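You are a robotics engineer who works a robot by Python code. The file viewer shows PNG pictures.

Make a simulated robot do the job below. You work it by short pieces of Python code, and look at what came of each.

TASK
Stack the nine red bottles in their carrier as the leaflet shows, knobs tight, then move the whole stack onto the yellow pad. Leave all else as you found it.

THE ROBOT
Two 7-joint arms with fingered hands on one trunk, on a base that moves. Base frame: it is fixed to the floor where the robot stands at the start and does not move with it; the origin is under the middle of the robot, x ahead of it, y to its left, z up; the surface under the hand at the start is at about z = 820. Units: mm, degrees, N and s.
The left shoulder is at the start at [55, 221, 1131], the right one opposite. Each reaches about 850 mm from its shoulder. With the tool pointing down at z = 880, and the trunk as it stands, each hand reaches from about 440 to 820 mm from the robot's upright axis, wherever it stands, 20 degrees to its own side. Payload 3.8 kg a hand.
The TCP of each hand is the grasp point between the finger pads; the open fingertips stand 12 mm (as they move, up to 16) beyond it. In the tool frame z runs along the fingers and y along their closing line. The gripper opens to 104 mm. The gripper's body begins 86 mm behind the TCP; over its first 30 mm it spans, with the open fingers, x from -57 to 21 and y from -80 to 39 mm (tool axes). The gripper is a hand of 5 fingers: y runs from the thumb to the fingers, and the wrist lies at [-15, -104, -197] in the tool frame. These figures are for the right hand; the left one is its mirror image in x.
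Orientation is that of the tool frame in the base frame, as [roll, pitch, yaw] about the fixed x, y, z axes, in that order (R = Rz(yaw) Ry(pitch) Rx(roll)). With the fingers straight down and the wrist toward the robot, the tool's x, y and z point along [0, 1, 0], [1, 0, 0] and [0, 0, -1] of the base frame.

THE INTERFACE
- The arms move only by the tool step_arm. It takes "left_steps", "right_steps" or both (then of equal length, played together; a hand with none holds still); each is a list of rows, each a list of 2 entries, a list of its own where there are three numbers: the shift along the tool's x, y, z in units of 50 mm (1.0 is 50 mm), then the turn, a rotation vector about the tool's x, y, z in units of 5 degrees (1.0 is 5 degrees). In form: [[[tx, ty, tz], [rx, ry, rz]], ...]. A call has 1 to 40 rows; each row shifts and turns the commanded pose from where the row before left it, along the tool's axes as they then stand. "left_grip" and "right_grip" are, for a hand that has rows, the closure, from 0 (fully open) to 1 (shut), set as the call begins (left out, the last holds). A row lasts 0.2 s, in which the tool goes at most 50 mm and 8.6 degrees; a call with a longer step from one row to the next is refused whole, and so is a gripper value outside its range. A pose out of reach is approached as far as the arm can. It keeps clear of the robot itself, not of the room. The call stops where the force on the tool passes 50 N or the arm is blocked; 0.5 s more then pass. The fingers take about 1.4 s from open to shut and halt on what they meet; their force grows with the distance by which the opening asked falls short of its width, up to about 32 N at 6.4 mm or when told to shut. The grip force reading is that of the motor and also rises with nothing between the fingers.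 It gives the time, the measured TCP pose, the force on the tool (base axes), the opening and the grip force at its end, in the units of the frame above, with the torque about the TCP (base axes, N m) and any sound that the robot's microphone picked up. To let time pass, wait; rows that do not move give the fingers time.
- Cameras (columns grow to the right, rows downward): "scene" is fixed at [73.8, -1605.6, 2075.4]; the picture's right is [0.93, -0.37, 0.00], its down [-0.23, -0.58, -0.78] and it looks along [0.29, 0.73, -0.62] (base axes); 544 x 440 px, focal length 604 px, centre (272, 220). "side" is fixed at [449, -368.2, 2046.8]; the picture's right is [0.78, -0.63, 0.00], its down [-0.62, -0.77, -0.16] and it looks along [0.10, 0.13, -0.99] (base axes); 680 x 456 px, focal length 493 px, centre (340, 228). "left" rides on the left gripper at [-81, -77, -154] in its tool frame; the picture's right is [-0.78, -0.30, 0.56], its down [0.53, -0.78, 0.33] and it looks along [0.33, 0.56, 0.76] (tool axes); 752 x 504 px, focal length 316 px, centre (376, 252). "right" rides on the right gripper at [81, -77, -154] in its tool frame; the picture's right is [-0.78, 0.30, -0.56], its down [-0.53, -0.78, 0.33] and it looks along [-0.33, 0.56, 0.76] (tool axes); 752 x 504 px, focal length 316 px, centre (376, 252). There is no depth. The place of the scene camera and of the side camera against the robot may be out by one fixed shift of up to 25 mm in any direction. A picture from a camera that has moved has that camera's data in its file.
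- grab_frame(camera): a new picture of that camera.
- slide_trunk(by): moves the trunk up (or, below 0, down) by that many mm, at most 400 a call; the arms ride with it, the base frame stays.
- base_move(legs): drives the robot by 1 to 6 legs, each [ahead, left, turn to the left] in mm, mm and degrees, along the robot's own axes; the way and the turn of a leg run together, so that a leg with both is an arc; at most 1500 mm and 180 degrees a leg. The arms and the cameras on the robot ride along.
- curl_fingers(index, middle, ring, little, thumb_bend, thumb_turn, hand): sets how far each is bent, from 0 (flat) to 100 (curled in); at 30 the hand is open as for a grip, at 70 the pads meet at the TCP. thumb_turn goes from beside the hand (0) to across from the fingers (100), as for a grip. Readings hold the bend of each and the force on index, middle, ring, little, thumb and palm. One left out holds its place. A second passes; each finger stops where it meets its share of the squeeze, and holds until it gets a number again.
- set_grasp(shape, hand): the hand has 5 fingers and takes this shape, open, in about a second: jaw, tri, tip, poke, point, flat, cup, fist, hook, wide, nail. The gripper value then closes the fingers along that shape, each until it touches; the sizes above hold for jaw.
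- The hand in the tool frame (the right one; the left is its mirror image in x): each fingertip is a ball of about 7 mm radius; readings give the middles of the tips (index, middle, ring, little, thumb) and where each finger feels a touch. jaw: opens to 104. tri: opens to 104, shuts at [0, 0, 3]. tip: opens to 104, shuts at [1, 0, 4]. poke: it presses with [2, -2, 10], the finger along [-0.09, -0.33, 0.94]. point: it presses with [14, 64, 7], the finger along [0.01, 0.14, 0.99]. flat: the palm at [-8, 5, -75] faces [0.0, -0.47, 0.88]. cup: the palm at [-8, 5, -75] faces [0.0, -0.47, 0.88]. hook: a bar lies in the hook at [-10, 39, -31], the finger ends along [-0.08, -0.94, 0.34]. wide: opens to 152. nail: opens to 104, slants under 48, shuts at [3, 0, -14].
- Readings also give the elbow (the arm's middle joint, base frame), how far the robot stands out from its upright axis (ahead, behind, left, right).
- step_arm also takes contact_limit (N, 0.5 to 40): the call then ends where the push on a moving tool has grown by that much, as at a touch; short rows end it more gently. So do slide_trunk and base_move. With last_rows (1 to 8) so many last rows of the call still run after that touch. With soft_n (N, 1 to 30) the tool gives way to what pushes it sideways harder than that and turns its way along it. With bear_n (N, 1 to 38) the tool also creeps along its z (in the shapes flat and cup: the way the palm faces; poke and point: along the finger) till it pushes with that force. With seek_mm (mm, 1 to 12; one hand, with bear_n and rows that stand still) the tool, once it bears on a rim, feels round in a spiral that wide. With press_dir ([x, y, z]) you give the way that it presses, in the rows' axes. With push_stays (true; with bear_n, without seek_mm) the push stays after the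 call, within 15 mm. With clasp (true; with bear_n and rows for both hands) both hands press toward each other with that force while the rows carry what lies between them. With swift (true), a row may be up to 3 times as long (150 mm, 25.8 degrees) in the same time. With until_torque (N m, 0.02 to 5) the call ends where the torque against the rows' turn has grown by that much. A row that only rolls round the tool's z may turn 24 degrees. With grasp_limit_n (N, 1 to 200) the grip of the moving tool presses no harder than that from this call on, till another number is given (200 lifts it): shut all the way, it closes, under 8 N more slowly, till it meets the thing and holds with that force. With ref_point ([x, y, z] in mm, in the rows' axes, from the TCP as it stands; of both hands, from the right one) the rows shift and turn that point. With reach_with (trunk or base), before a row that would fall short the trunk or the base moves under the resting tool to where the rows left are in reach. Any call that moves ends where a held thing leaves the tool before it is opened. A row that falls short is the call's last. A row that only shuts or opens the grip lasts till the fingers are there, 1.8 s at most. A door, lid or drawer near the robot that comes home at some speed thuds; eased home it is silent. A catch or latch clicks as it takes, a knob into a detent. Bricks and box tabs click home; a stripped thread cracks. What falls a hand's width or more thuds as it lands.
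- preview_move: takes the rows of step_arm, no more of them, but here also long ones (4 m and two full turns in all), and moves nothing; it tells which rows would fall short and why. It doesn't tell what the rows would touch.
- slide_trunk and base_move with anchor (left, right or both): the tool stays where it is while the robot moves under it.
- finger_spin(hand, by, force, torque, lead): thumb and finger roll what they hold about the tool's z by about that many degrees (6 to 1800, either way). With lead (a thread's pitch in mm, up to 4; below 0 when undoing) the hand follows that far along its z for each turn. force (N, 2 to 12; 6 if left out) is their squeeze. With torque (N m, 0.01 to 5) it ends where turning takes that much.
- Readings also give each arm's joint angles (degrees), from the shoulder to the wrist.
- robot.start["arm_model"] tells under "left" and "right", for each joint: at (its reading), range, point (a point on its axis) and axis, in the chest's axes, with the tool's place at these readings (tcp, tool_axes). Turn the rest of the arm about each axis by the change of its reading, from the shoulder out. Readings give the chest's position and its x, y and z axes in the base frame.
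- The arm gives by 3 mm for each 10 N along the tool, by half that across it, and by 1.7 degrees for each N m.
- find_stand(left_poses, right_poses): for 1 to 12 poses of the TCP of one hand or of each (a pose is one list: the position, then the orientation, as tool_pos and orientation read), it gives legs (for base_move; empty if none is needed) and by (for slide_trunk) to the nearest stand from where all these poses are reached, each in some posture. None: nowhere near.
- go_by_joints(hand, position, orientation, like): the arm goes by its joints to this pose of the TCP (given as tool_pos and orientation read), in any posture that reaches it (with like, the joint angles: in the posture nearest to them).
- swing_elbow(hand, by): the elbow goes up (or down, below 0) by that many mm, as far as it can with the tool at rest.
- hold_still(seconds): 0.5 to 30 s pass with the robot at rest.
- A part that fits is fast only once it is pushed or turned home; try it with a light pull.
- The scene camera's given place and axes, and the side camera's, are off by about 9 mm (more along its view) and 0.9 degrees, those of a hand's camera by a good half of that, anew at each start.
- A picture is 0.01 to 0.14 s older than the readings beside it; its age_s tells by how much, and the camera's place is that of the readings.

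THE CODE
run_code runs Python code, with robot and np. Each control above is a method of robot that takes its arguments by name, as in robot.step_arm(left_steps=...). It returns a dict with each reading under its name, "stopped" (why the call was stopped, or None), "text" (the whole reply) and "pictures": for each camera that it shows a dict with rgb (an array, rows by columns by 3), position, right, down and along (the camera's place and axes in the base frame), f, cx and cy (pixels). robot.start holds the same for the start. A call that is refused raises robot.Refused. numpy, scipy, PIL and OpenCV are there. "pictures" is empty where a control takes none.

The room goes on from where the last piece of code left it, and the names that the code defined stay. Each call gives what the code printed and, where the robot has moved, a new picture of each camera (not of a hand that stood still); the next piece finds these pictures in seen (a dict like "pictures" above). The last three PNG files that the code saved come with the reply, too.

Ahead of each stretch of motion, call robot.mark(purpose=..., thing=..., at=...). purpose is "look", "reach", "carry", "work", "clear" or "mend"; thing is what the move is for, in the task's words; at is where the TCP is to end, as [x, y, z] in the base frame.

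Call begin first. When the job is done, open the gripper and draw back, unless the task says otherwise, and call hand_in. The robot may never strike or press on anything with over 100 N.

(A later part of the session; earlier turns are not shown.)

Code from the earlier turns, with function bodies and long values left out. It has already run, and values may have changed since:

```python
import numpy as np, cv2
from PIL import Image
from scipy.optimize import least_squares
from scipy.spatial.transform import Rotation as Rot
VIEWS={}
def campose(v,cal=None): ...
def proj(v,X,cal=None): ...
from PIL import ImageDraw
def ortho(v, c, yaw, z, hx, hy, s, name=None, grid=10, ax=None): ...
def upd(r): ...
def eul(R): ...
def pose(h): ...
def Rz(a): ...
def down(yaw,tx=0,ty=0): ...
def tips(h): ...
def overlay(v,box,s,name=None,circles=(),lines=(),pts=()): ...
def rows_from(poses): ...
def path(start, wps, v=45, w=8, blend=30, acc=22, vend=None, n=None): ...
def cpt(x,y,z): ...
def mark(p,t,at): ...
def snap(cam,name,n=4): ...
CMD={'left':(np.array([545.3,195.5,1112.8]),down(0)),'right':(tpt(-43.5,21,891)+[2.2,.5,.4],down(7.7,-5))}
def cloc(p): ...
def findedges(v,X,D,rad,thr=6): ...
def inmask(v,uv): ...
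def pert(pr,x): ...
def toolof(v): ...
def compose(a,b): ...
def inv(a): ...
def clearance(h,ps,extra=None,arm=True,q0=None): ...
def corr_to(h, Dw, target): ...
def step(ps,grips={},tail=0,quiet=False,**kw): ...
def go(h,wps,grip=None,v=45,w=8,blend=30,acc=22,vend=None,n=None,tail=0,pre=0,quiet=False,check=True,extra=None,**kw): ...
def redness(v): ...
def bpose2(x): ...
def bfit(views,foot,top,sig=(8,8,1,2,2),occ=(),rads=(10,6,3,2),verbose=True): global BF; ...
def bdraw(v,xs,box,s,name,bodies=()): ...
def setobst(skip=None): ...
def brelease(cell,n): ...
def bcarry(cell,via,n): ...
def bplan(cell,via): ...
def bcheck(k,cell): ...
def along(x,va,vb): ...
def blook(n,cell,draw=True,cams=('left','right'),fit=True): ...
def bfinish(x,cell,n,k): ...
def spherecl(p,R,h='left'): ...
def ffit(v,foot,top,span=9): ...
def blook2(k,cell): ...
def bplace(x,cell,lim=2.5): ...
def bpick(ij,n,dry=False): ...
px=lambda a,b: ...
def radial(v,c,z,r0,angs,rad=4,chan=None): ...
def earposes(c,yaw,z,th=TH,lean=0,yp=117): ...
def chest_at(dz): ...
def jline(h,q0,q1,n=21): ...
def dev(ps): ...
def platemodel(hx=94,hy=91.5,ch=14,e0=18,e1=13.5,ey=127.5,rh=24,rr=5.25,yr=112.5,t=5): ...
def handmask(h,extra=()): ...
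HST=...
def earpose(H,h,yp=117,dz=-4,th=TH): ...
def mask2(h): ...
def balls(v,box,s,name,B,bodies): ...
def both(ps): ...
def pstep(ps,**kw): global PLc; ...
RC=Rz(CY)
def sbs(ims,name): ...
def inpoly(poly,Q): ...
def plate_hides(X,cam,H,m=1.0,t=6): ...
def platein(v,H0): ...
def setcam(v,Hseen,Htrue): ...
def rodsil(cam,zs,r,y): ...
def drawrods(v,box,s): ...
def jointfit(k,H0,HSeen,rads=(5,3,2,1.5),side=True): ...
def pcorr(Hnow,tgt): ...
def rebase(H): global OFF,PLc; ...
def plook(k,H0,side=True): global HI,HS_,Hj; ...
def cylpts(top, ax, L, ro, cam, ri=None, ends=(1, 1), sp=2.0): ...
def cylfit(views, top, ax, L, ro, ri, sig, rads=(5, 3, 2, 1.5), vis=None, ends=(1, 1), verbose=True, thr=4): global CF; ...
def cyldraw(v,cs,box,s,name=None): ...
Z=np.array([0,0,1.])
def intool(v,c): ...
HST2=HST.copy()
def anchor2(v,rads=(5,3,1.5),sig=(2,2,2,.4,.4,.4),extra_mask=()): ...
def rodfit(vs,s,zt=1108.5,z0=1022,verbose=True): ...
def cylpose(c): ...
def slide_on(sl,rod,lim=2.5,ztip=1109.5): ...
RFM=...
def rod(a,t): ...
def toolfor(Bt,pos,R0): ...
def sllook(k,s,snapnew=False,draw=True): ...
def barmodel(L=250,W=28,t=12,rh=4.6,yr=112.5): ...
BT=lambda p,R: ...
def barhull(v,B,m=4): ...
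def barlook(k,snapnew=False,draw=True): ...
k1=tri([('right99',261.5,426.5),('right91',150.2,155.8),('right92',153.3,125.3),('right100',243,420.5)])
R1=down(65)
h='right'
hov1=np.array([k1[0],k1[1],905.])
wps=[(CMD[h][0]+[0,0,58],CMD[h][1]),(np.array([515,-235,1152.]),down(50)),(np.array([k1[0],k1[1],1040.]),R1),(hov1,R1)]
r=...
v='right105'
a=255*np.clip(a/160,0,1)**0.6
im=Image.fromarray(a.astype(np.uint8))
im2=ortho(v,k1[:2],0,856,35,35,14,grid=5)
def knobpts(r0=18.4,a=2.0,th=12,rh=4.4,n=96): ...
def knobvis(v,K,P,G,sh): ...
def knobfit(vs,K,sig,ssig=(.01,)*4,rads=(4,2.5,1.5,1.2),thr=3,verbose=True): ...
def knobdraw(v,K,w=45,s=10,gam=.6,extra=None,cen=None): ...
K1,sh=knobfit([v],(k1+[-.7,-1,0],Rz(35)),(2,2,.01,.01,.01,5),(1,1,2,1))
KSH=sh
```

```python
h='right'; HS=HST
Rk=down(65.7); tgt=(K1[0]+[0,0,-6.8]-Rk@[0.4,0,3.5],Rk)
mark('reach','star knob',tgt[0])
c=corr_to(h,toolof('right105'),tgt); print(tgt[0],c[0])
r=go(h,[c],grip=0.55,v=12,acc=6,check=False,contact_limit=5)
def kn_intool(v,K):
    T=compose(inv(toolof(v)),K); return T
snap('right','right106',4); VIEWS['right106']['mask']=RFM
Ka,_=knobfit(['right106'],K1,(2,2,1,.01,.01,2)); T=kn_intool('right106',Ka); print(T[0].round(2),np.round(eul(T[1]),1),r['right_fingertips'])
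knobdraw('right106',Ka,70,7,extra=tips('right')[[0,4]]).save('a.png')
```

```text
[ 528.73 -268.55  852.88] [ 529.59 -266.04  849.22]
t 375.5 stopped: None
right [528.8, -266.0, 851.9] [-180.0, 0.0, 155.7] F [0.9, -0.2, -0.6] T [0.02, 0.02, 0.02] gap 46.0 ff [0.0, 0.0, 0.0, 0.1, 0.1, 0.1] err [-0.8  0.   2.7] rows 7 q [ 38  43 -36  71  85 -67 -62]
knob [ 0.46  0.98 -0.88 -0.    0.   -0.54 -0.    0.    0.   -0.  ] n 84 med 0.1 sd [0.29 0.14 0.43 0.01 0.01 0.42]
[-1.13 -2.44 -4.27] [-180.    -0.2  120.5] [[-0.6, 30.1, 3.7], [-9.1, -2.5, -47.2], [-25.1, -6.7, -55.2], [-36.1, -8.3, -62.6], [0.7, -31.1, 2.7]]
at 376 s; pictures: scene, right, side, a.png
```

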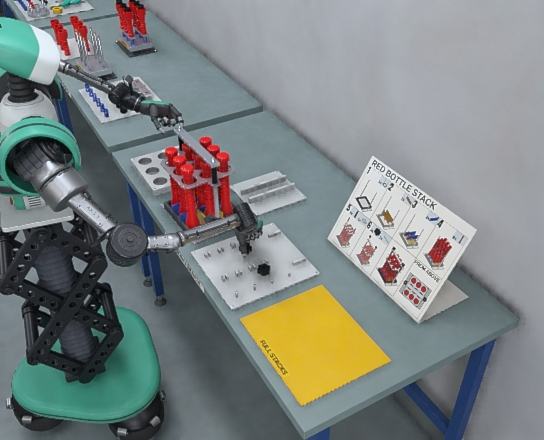

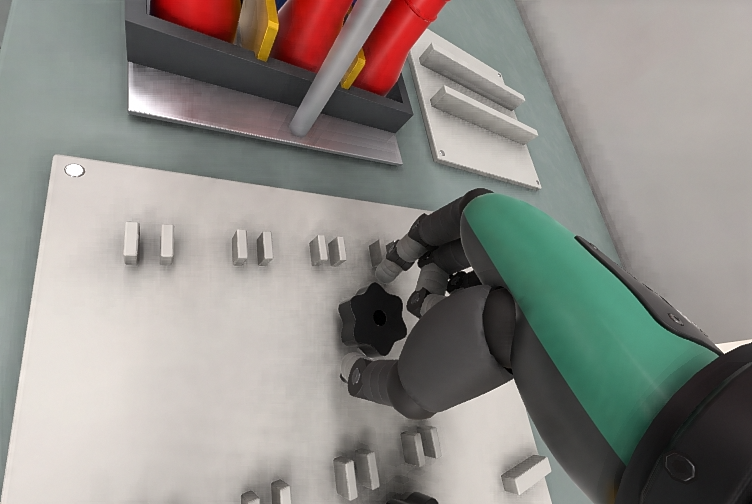

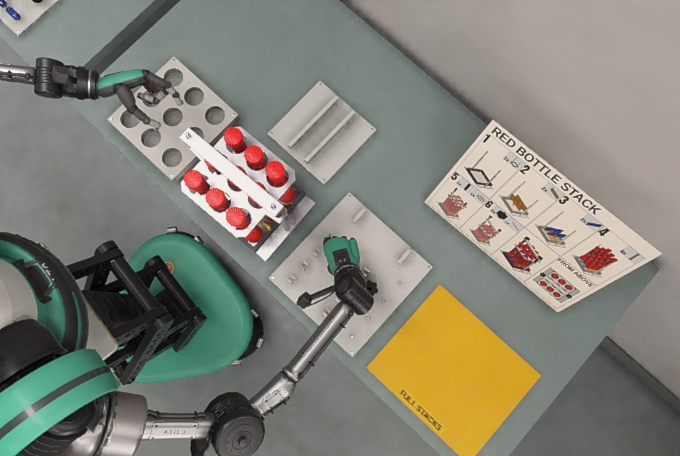

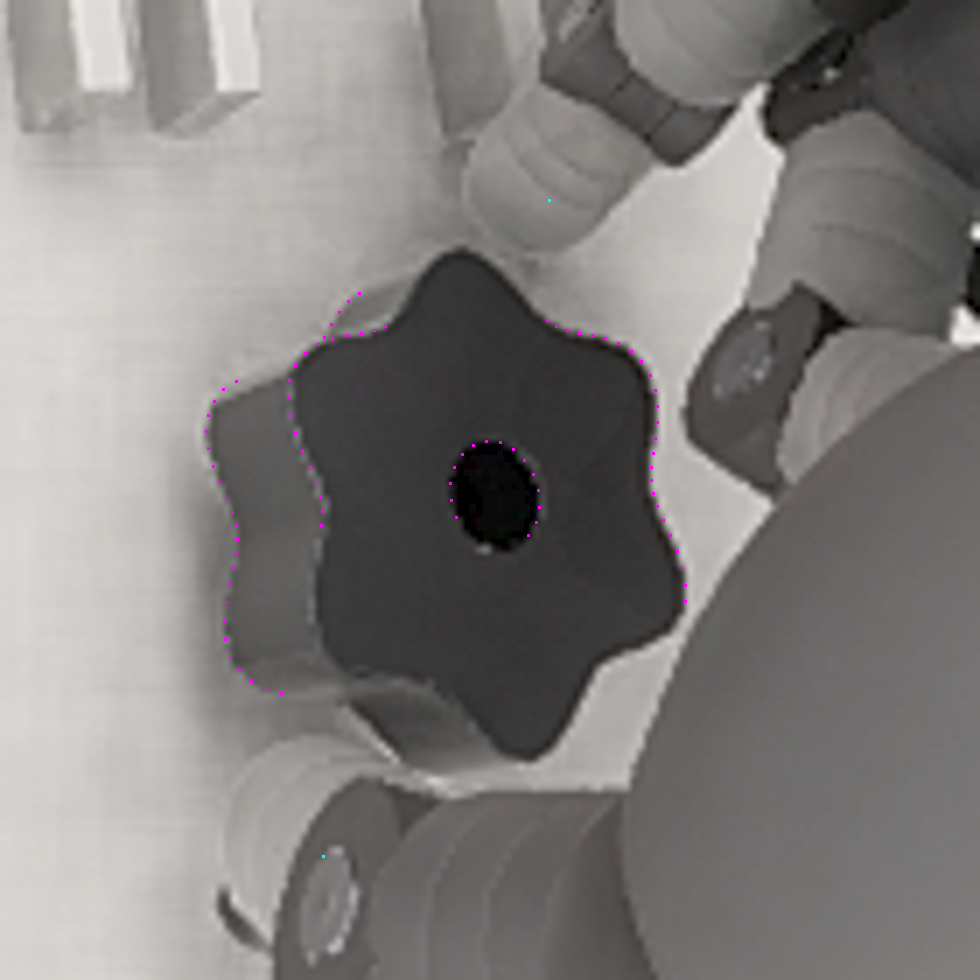

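```python
h='right'
p,R=CMD[h]; c=(p+R@[-0.9,-2.0,-0.3],R)
r=step({h:[CMD[h],c,c,c,c,c,c]},{h:1.0},grasp_limit_n=10)
print(r['right_fingertips'],r.get('right_touch'),r['right_finger_force'])
KM=[np.array([[0,504],[752,504],[752,300],[480,185],[395,240],[372,262],[380,284],[398,287],[412,300],[412,330],[404,345],[396,358],[372,356],[366,345],[345,345],[330,400],[0,503]],np.int32)]
snap('right','right107',4); VIEWS['right107']['mask']=KM
Ka,_=knobfit(['right107'],Ka,(2,2,1,2,2,2)); T=kn_intool('right107',Ka); print(T[0].round(2),np.round(eul(T[1]),1))
knobdraw('right107',Ka,70,7,extra=tips('right')[[0,4]]).save('a.png')
```

```text
t 377.2 stopped: None
right [529.3, -268.7, 851.3] [-180.0, 0.1, 155.7] F [0.2, 0.5, -0.3] T [0.01, -0.02, -0.01] gap 31.0 ff [9.5, 0.0, 0.0, 0.1, 9.4, 0.1] err [-0.3 -0.5  1.8] rows 6 q [ 38  43 -36  71  85 -67 -63]
[[0.1, 23.5, 3.8], [-9.8, -3.1, -53.8], [-25.0, -7.5, -61.3], [-36.5, -6.6, -67.5], [0.1, -21.6, 3.0]] [[-0.1, 20.2, 3.8], None, None, None, [-0.6, -16.8, 3.3]] 9.9
knob [ 0.7  -0.07 -0.28 -0.68  1.48 -0.76 -0.    0.   -0.    0.  ] n 134 med 0.16 sd [0.26 0.11 0.4  0.58 0.44 0.39]
[-0.35  0.49 -5.08] [-179.7   -1.7  121.3]
at 377 s; pictures: scene, right, side, a.png
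```

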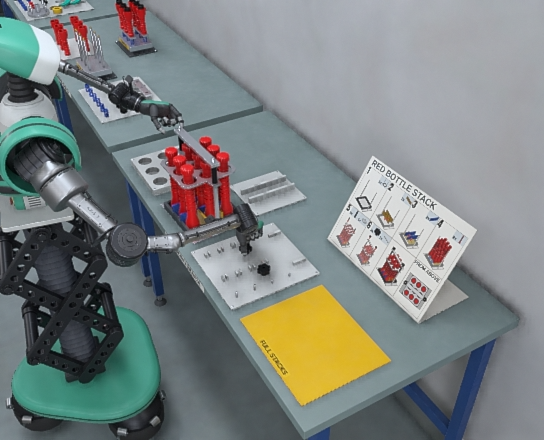

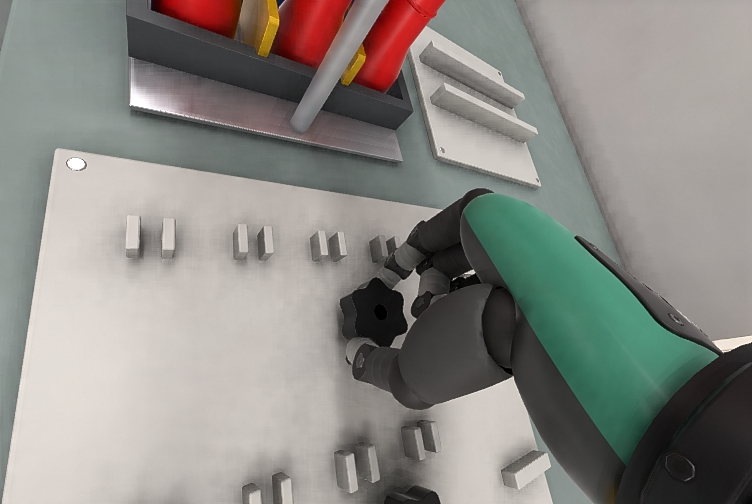

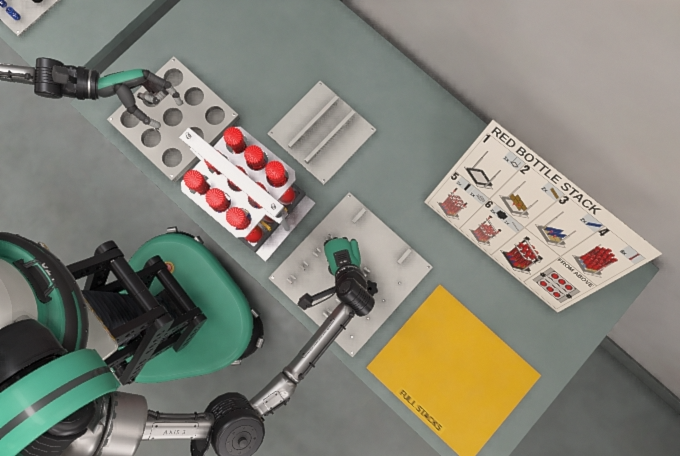

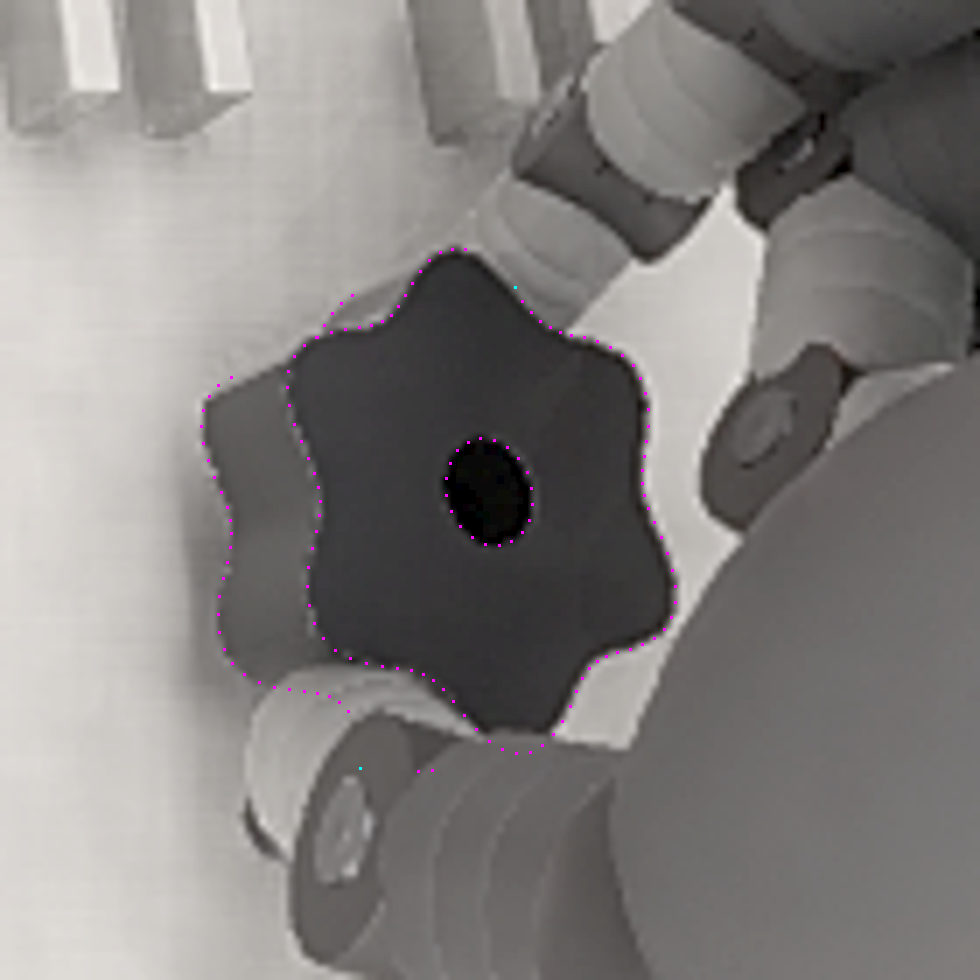

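```python
h='right'; HS=HST2
KT=T
rL=cpt(-.2,112.35,1109); rR=cpt(-.3,-112.7,1109)
Rh=down(80)
hovL=np.array([rL[0],rL[1],1140.])
p0=CMD[h][0]
wps=[(p0+[0,0,60],CMD[h][1]),(np.array([520,-245,1175.]),down(70)),(np.array([rL[0]+3,rL[1]-15,1175.]),Rh),(hovL,Rh)]
ps=path(CMD[h],wps,46,8,60,14)
KX=np.array([[0,0,2,21],[0,0,10,12]])
print(len(ps),clearance(h,ps,KX))
rows=rows_from(ps)
r=robot.preview_move(right_steps=rows); print(r['text'])
for a in(-60,120,180,240,300):
    n=int(abs(a)/30)
    r=robot.preview_move(right_steps=rows+[[[0,0,0],[0,0,np.sign(a)*6]]]*n); print(a,r['text'][:300])
print(campose('left105')[0], cloc(campose('left105')[0]))
```

```text
19 {'rodL': (2, 17, 19), 'rodR': (38, 10, 19), 'sl1': (33, 17, 19), 'bar': (15, 17, 19)}
every row is in reach
right fingertips at the last pose, as now bent (base frame): [[446.0, 112.0, 1136.0], [450.0, 84.0, 1194.0], [465.0, 78.0, 1201.0], [476.0, 76.0, 1207.0], [438.0, 67.0, 1137.0]]
-60 every row is in reach
right fingertips at the last pose, as now bent (base frame): [[423.0, 104.0, 1136.0], [450.0, 94.0, 1194.0], [463.0, 104.0, 1201.0], [470.0, 112.0, 1207.0], [459.0, 75.0, 1137.0]]
120 every row is in reach
right fingertips at the last pose, as now bent (base frame): [[460.0, 73.0, 1136.0], [434.0, 84.0, 1194.0], [420.0, 74.0, 1201.0], [413.0, 66.0, 1207.0], [425.0, 103.0, 1137.0]]
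180 right hand would fall short: row 24 (row 24: joint 2, 6 at its end (1 is at the shoulder); short by 1.0 mm and 4.0 degrees; the last pose is in reach with the trunk moved by 50.0 mm; with reach_with the robot looks for a place from which the rows are in reach)
right fingertips at the last pose, as n
240 right hand would fall short: row 24, 25, 26 (row 24: joint 2, 6 at its end (1 is at the shoulder); short by 1.0 mm and 4.0 degrees; no clear posture reaches the last pose from here; it does with the base 100.0 mm ahead and 0.0 to the left; it does with the tool turned by [10.0, -28.0, 0.0] degrees a
300 right hand would fall short: row 24, 25, 26, 27, 28 (row 24: joint 2, 6 at its end (1 is at the shoulder); short by 1.0 mm and 4.0 degrees; another posture of the arm reaches the last pose; with reach_with the robot looks for a place from which the rows are in reach)
right fingertips at the last pos
[ 348.16  264.94 1189.18] [ -61.86  302.91 1189.18]
at 377 s; pictures: scene, side
```

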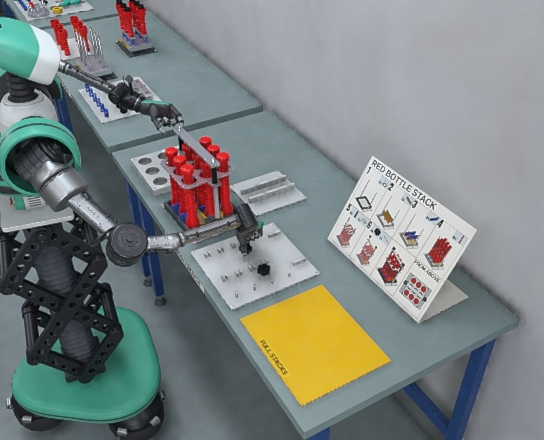

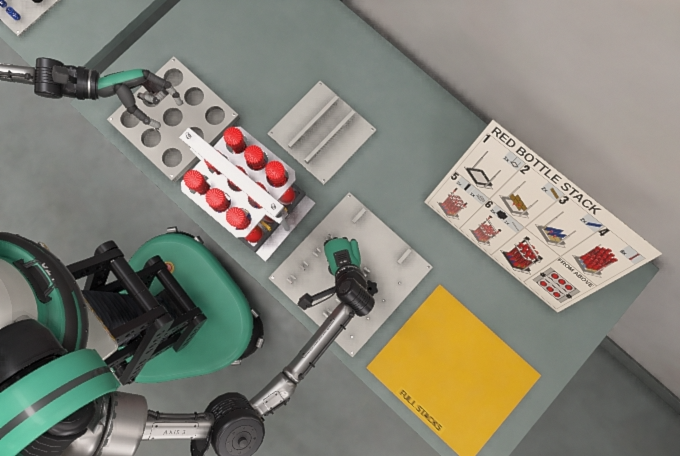

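```python
mark('carry','star knob',hovL)
r=step({h:ps},{})
print(r['right_fingertips'],r.get('right_touch'))
for c in('left','right','side'): snap(c,c+'108',4)
VIEWS['right108']['mask']=KM
Ka,_=knobfit(['right108'],compose(toolof('right108'),KT),(2,2,1,3,3,2)); T=kn_intool('right108',Ka); print(T[0].round(2),np.round(eul(T[1]),1))
sbs([knobdraw('right108',Ka,60,8),knobdraw('left108',Ka,60,8)],'a.png')
```

```text
t 381.4 stopped: None
right [441.1, 89.6, 1139.9] [-179.9, -0.1, 169.9] F [0.5, 0.9, -0.1] T [-0.03, 0.0, -0.01] gap 29.8 ff [9.1, 0.1, 0.1, 0.1, 9.1, 0.0] err [-2.6  0.7 -0.1] rows 18 q [ 73  14 -52  93  77 -86 -11]
[[-0.6, 24.0, 4.2], [-9.1, -1.9, -57.4], [-25.6, -4.4, -65.9], [-37.7, -4.2, -70.3], [0.1, -21.6, 3.0]] [[-0.7, 19.0, 3.9], None, None, None, [-0.2, -17.1, 3.2]]
knob [ 0.65 -0.29 -0.59  0.66 -1.99  0.93 -0.   -0.   -0.   -0.  ] n 137 med 0.17 sd [0.23 0.16 0.39 0.59 0.43 0.37]
[-1.03  0.32 -4.49] [179.2   0.1 120.4]
at 381 s; pictures: scene, right, side, a.png
```

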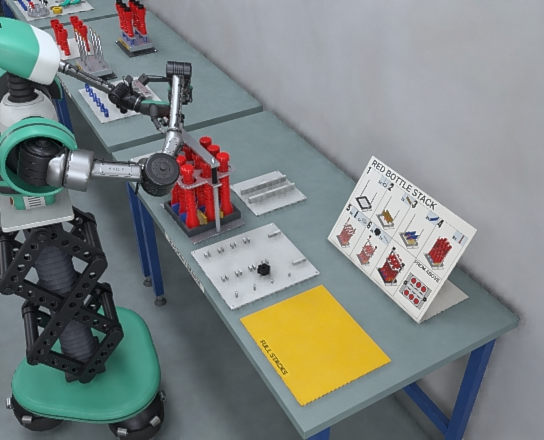

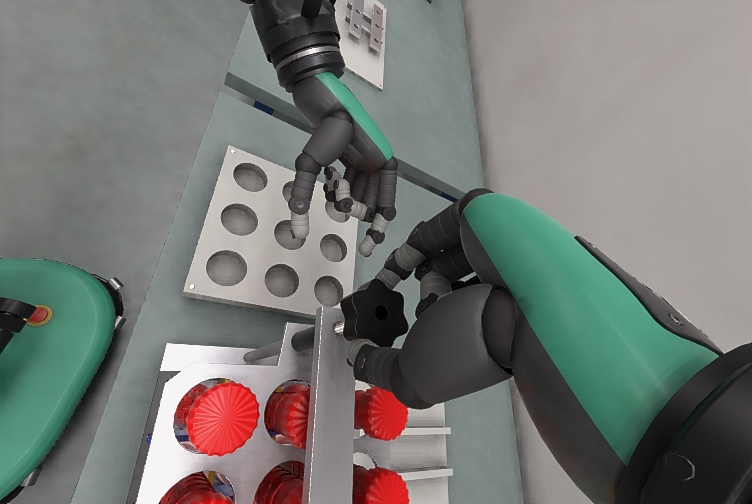

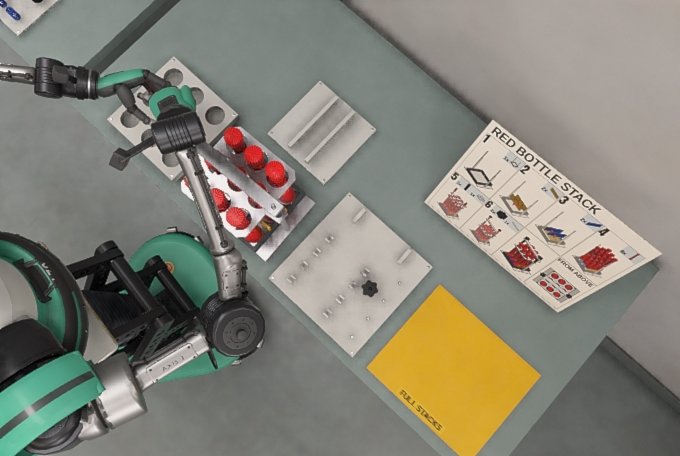

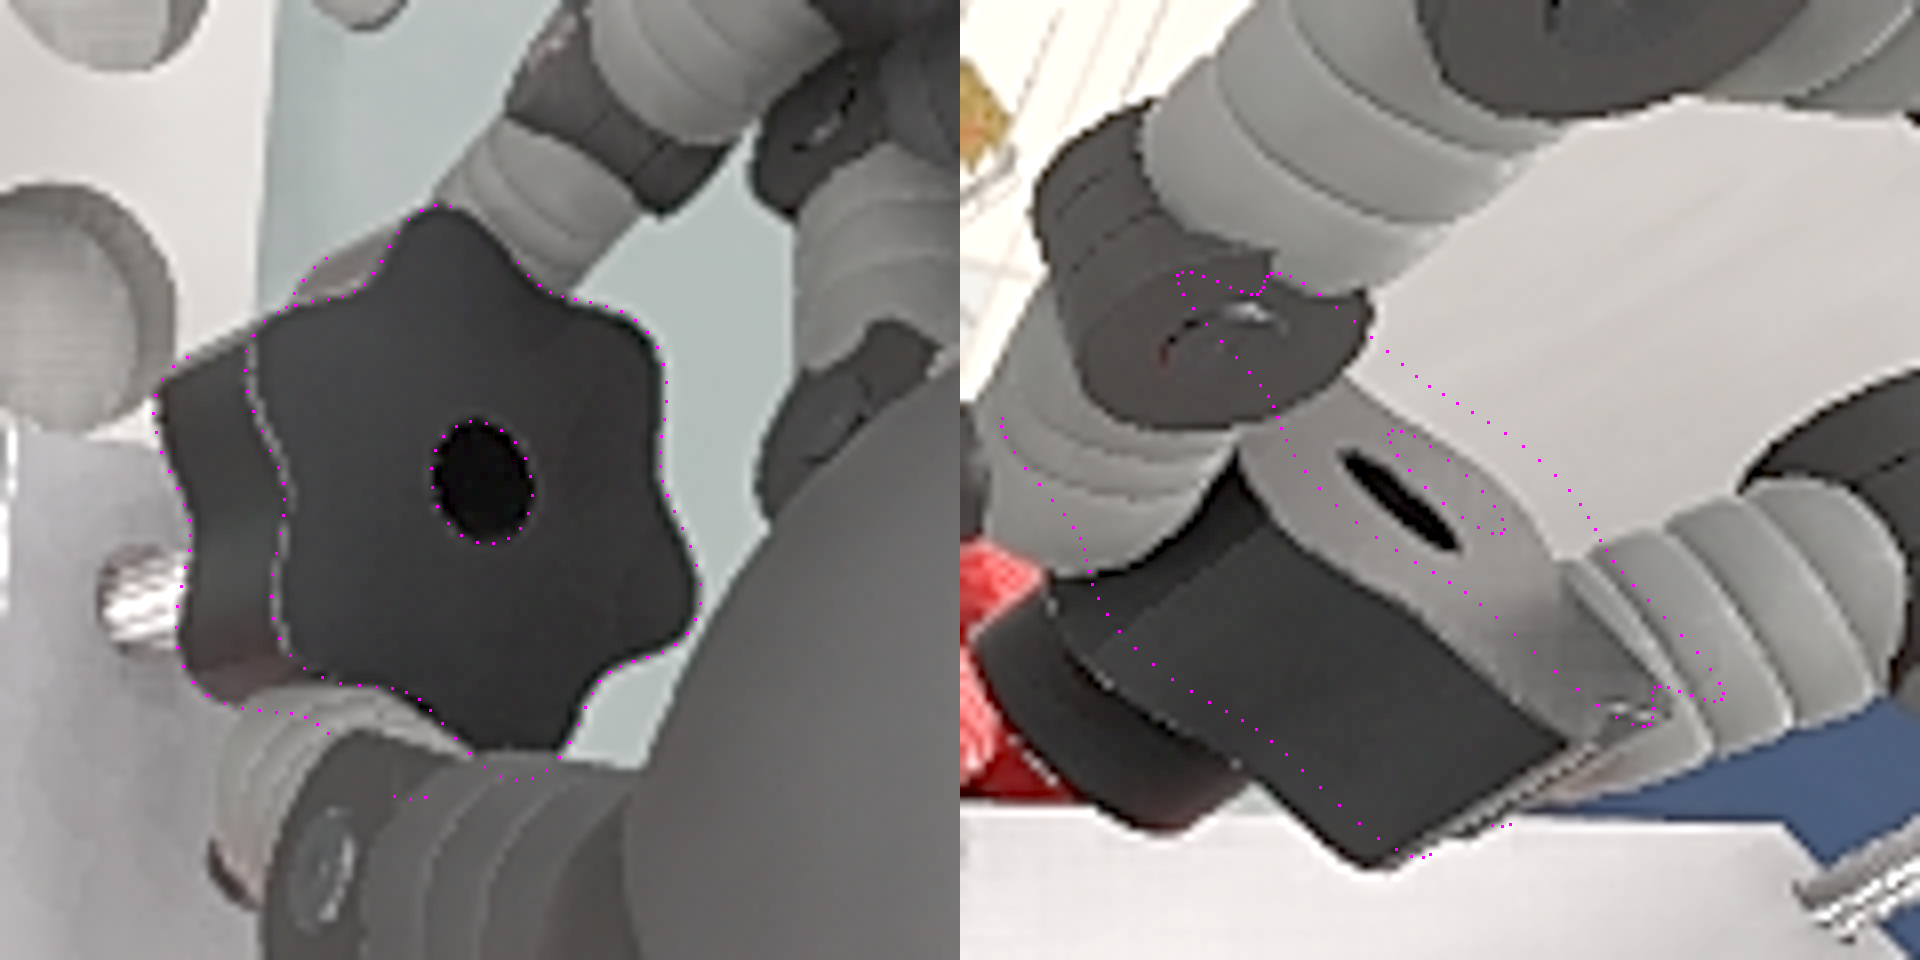

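```python
Image.fromarray(VIEWS['left108']['rgb']).resize((1504,1008),Image.BICUBIC).save('a.png')
```

```text
at 381 s; pictures: a.png
```

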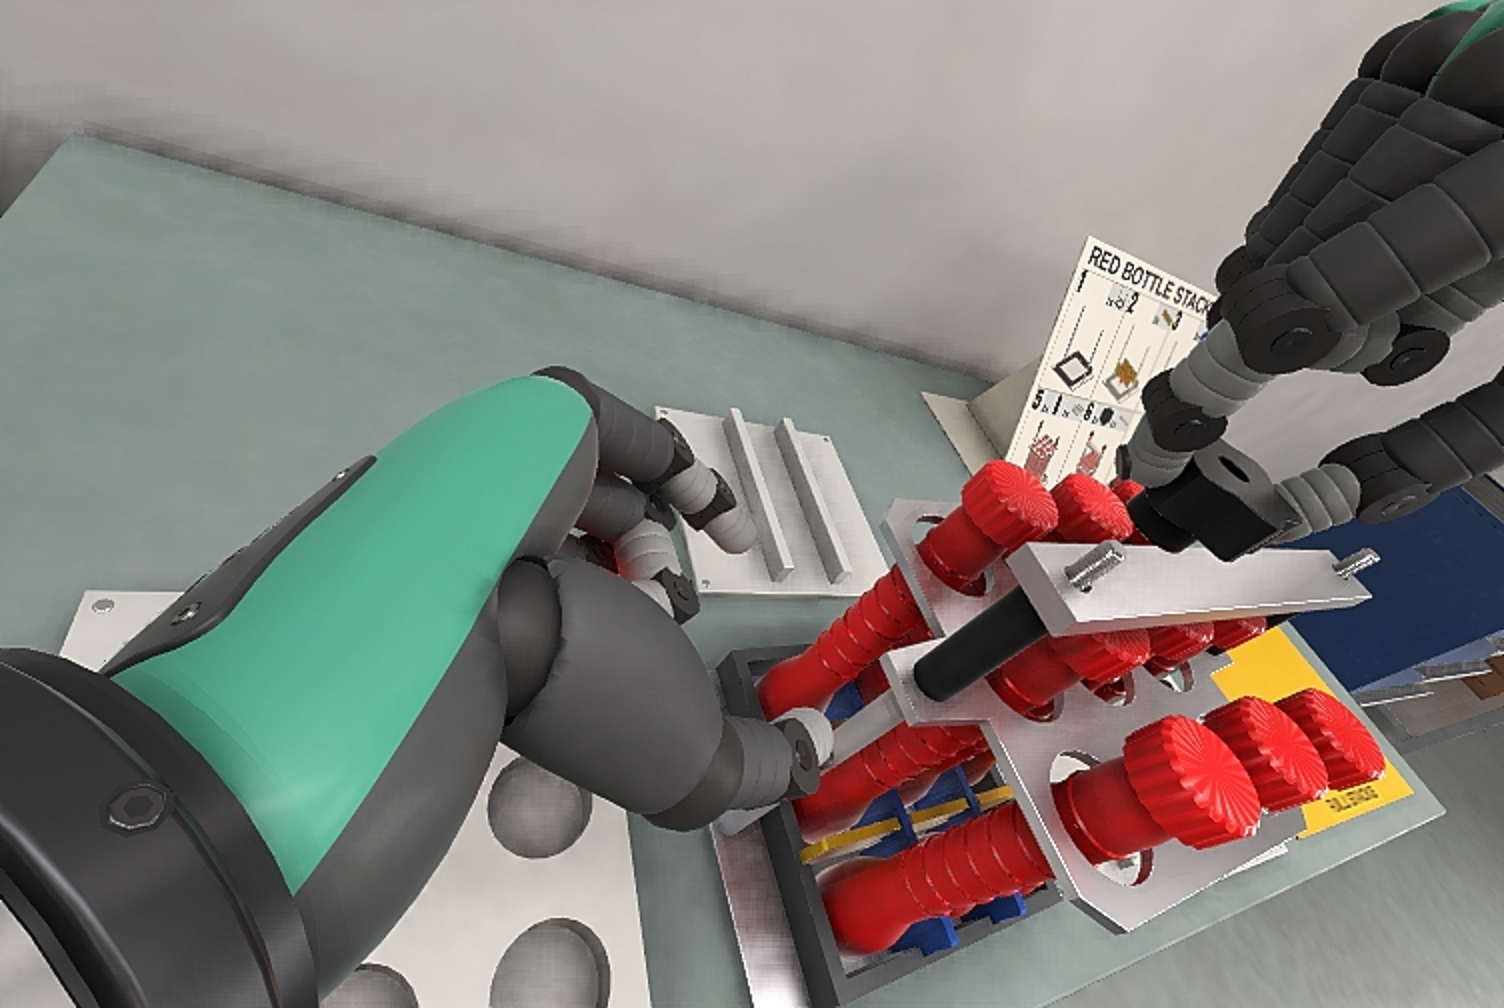

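```python
def hullof(v,X,rr):
    cp,cR,V=campose(v); uv=proj(v,X); a=np.arange(0,6.28,.5); pts=[]
    for x,r in zip(X,rr):
        n=x-cp; n/=np.linalg.norm(n); e=np.cross(n,[.1,.2,1]); e/=np.linalg.norm(e); f=np.cross(n,e); pts.append(proj(v,x+r*(np.outer(np.cos(a),e)+np.outer(np.sin(a),f))))
    return cv2.convexHull(np.vstack(pts).astype(np.float32))[:,0,:]
HUB=[24.5,9.7]
BARP=(cpt(0,0,1092.8),RC)
def knlook(k,s,snapnew=False,draw=True,KT0=None):
    global KT
    vl,vr=f'left{k}',f'right{k}'
    if snapnew:
        for c in('left','right'): snap(c,f'{c}{k}',4)
    VIEWS[vr].pop('corr',None); K=compose(toolof(vr),KT if KT0 is None else KT0)
    anchor2(vr,extra_mask=[hullof(vr,[K[0],K[0]-[0,0,14]],[23,23]),barhull(vr,BARP)]+KM); K=compose(toolof(vr),KT if KT0 is None else KT0)
    anchor2(vl,extra_mask=[barhull(vl,BARP)])
    p,R=toolof(vr); cl=campose(vl)[0]
    fm=[hullof(vl,p+np.array([[0,sg*23,3.5],[0,sg*30,-12]])@R.T,[8,11]) for sg in(1,-1)]
    VIEWS[vr]['mask']=KM; VIEWS[vl]['mask']=mask2('left')[:1]+fm
    K,_=knobfit([vl,vr],K,(2,2,2,3,3,3),rads=(6,4,2.5,1.5,1.2))
    hub=cylfit([vl],K[0]-K[1][:,2]*14,K[1][:,2],HUB[0]-14,HUB[1],None,(.01,.01,.01,.01,.01,2,1,.01),rads=(4,2.5,1.5),vis=lambda v,X,G,d:d>6,ends=(0,1))
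    VIEWS[vr]['mask']=KM+[hullof(vr,[K[0],K[0]-[0,0,14]],[19,19])]
    VIEWS[vl]['mask']=mask2('left')[:1]+[hullof(vl,[K[0]-[0,0,14],K[0]-[0,0,20]],[11,11])]
    rd=cylfit([vl,vr],cpt(0,s*112.5,1108),Z,13,4.0,None,(1,1,.01,.4,.4,.01,.2,.01),rads=(3,2,1.5),vis=lambda v,X,G,d:G==0,ends=(0,0))
    b=K[0]-K[1][:,2]*HUB[0]; KT=compose(inv(toolof(vr)),K)
    print('knob top',cloc(K[0]).round(2),'bottom',cloc(b).round(2),'rod',cloc(rd[0]).round(2),'tilt',np.degrees(RC.T@K[1][:,2])[:2].round(1),'hub',np.round(hub[2:4],1),'KT',KT[0].round(2),np.round(eul(KT[1]),1))
    if draw:
        X=lambda v:np.vstack([cylpts(hub[0],hub[1],hub[2],hub[3],campose(v)[0],None)[0],cylpts(rd[0],rd[1],15,4,campose(v)[0],None)[0]])
        sbs([knobdraw(vr,K,55,8,extra=X(vr),cen=K[0]-[0,0,20]),knobdraw(vl,K,70 if s>0 else 45,7 if s>0 else 11,extra=X(vl),cen=K[0]-[0,0,22])],'a.png')
    return K,rd
KT=T
K,rd=knlook(108,1)
```

```text
right108 anchor [-0.03  0.35 -0.81  0.01  0.42  0.41] n 205 med 0.17
left108 anchor [ 0.73  0.66 -3.25  0.14  0.04  0.25] n 755 med 0.42
knob [ 0.18  0.14 -0.29 -0.08  0.4   0.27  0.   -0.   -0.   -0.  ] n 208 med 0.19 sd [0.07 0.07 0.05 0.25 0.32 0.35]
cyl [-0.   -0.   -0.   -0.   -0.    0.03 -0.48  0.  ] n [17] med 0.12 sd [0.01 0.01 0.01 0.01 0.01]
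cyl [-0.15 -0.09  0.   -0.48 -0.21 -0.   -0.13  0.  ] n [14] med 0.14 sd [0.52 0.88 0.01 0.3  0.45]
knob top [  -1.77  113.93 1145.44] bottom [  -1.51  113.66 1120.94] rod [  -0.17  112.44 1108.  ] tilt [-0.6  0.6] hub [10.5  9.2] KT [-1.19  0.49 -4.2 ] [179.5  -0.2 120.1]
at 381 s; pictures: a.png
```

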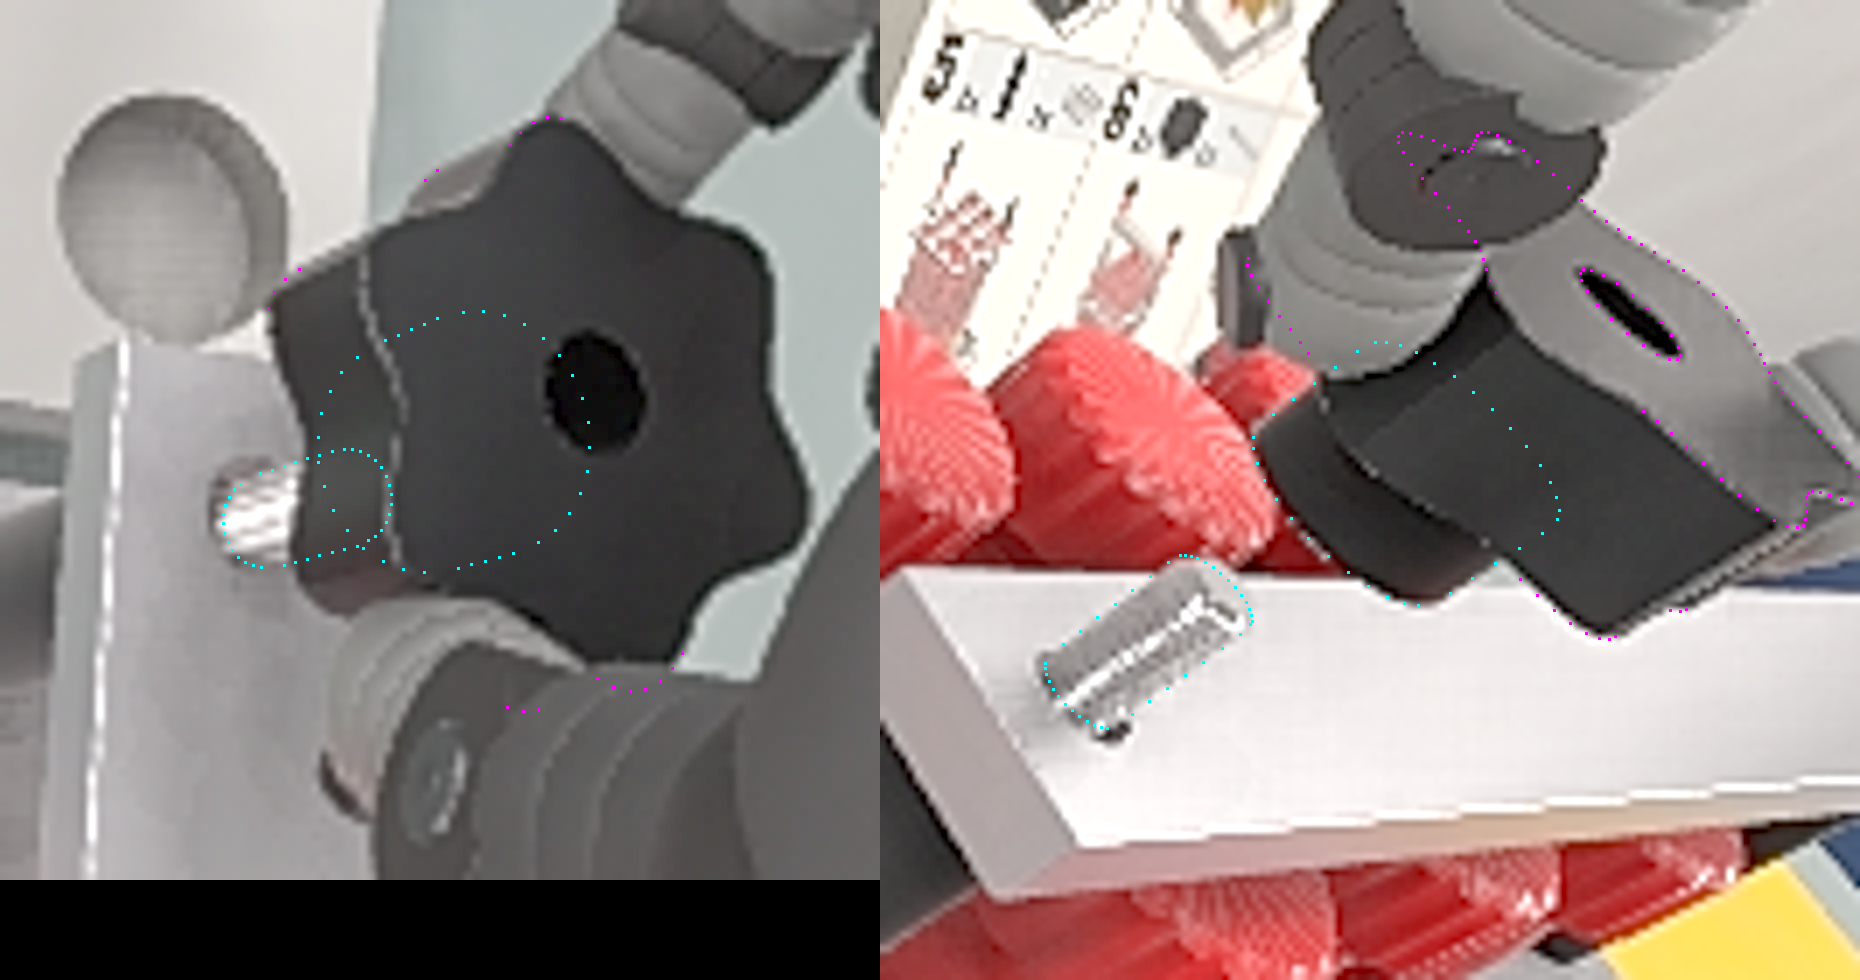

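```python
HUB[1]=9.2
def knto(K,s,zb,rodxy=None):
    a=K[1][:,2]; Q=Rot.from_rotvec(np.cross(a,Z)).as_matrix()@K[1]
    x,y=(-.2,112.4) if s>0 else (-.3,-112.7)
    if rodxy is not None: x,y=rodxy
    return corr_to('right',K,(cpt(x,y,zb+HUB[0]),Q))
c=knto(K,1,1112.0)
r=go('right',[c],v=4,acc=3,check=False,contact_limit=3)
K,rd=knlook(109,1,True)
```

```text
t 382.5 stopped: None
right [443.4, 88.2, 1130.5] [180.0, -0.7, 170.0] F [-0.8, 0.6, 0.0] T [-0.02, -0.02, -0.02] gap 32.3 ff [9.9, 0.0, 0.0, 0.0, 9.8, 0.0] err [-2.1  0.4 -0.5] rows 4 q [ 72  14 -53  93  77 -85 -12]
right109 anchor [ 0.33 -0.27 -1.75 -0.11  0.29  0.26] n 214 med 0.22
left109 anchor [ 0.7   0.84 -3.3   0.13  0.03  0.28] n 772 med 0.44
knob [-0.1  -0.64  0.24  0.23 -0.08  3.71  0.    0.   -0.   -0.  ] n 205 med 0.17 sd [0.07 0.06 0.05 0.24 0.32 0.32]
cyl [-0.   -0.   -0.   -0.   -0.   -0.08  0.13  0.  ] n [16] med 0.06 sd [0.01 0.01 0.01 0.01 0.01]
cyl [-0.12 -0.07  0.   -0.41 -0.18  0.   -0.14  0.  ] n [12] med 0.17 sd [0.51 0.88 0.01 0.31 0.43]
knob top [   0.75  110.38 1137.14] bottom [   0.83  110.33 1112.64] rod [  -0.13  112.45 1108.  ] tilt [-0.2  0.1] hub [10.4  9.3] KT [-1.2  -0.16 -4.44] [179.5   0.  116.4]
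at 383 s; pictures: scene, right, side, a.png
```

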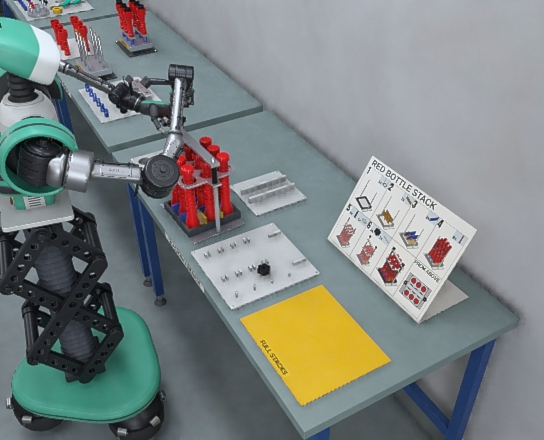

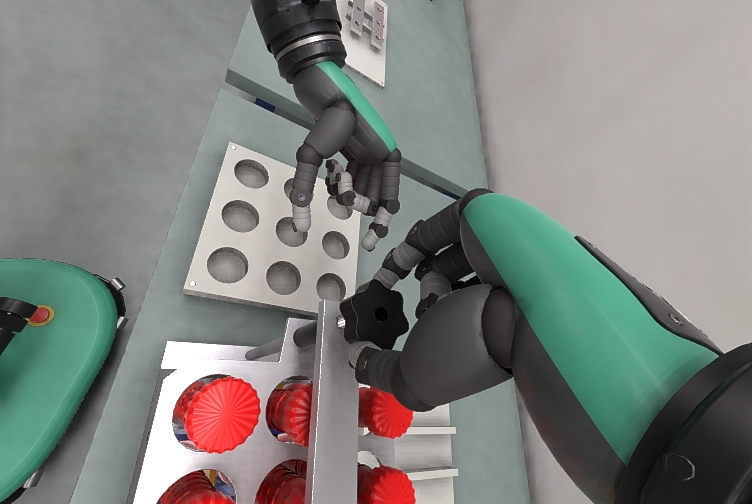

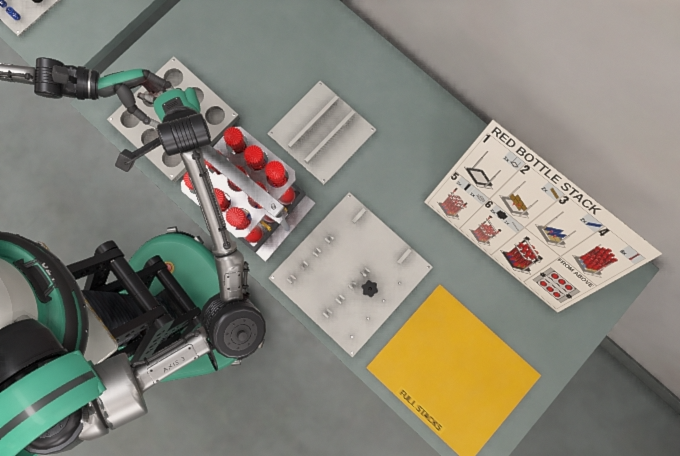

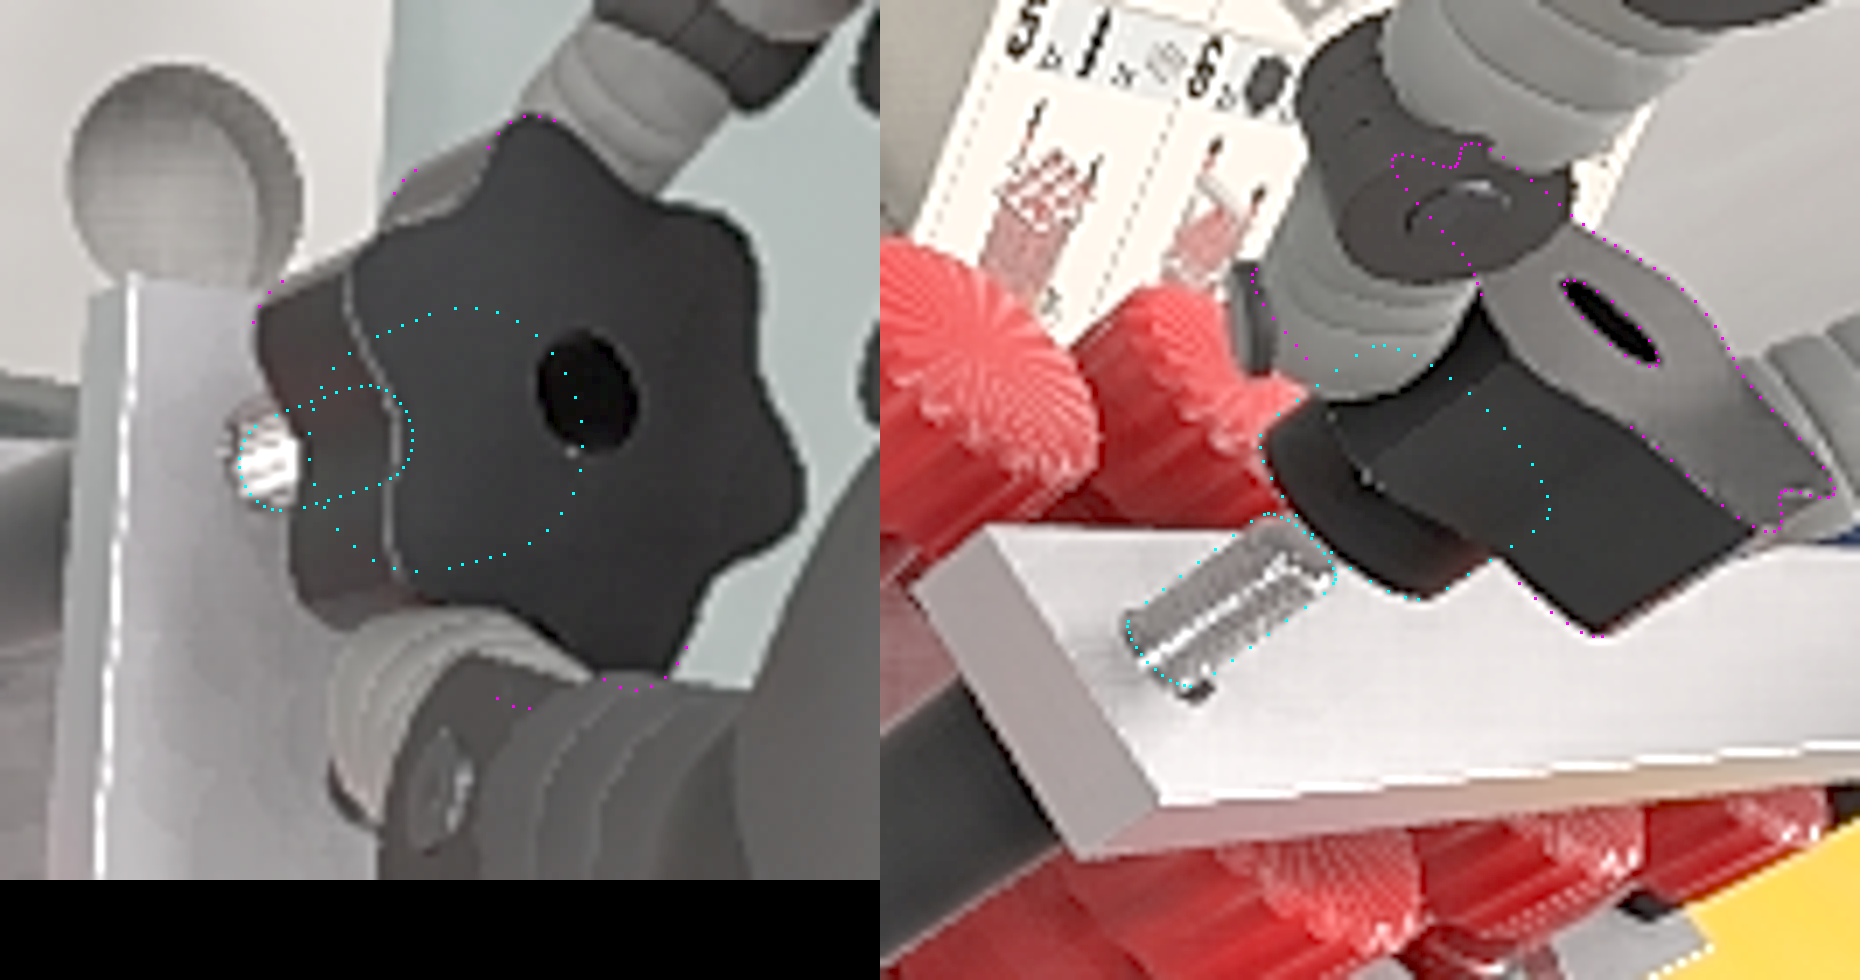

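```python
def shift(h,d): return (CMD[h][0]+RC@np.array(d,float),CMD[h][1])
r=go('right',[shift('right',[-.8,1.7,-2.0])],v=2,acc=2,check=False,contact_limit=3)
K,rd=knlook(110,1,True)
```

```text
t 383.4 stopped: None
right [443.4, 87.9, 1129.5] [180.0, -0.7, 170.0] F [0.1, 1.1, -0.6] T [-0.04, -0.01, 0.02] gap 31.5 ff [9.5, 0.1, 0.0, 0.1, 9.4, 0.1] err [-1.  -1.4  0.5] rows 2 q [ 72  14 -53  93  77 -85 -12]
right110 anchor [-0.26  0.58 -1.68 -0.06  0.36  0.32] n 209 med 0.2
left110 anchor [ 0.77  0.81 -3.22  0.13  0.03  0.29] n 792 med 0.43
knob [-0.43  0.13 -0.06  0.29  0.36 -2.37  0.   -0.   -0.    0.  ] n 209 med 0.17 sd [0.07 0.06 0.05 0.24 0.31 0.33]
cyl [-0.    0.   -0.   -0.   -0.    0.01 -0.    0.  ] n [17] med 0.04 sd [0.01 0.01 0.01 0.01 0.01]
cyl [-0.1  -0.04  0.   -0.37 -0.18 -0.   -0.11  0.  ] n [9] med 0.15 sd [0.57 0.89 0.01 0.33 0.43]
knob top [  -1.12  111.81 1135.43] bottom [  -1.14  111.91 1110.93] rod [  -0.1   112.48 1108.  ] tilt [ 0.  -0.2] hub [10.5  9.2] KT [-0.76 -0.11 -4.38] [-180.     0.   118.8]
at 383 s; pictures: scene, side, a.png
```

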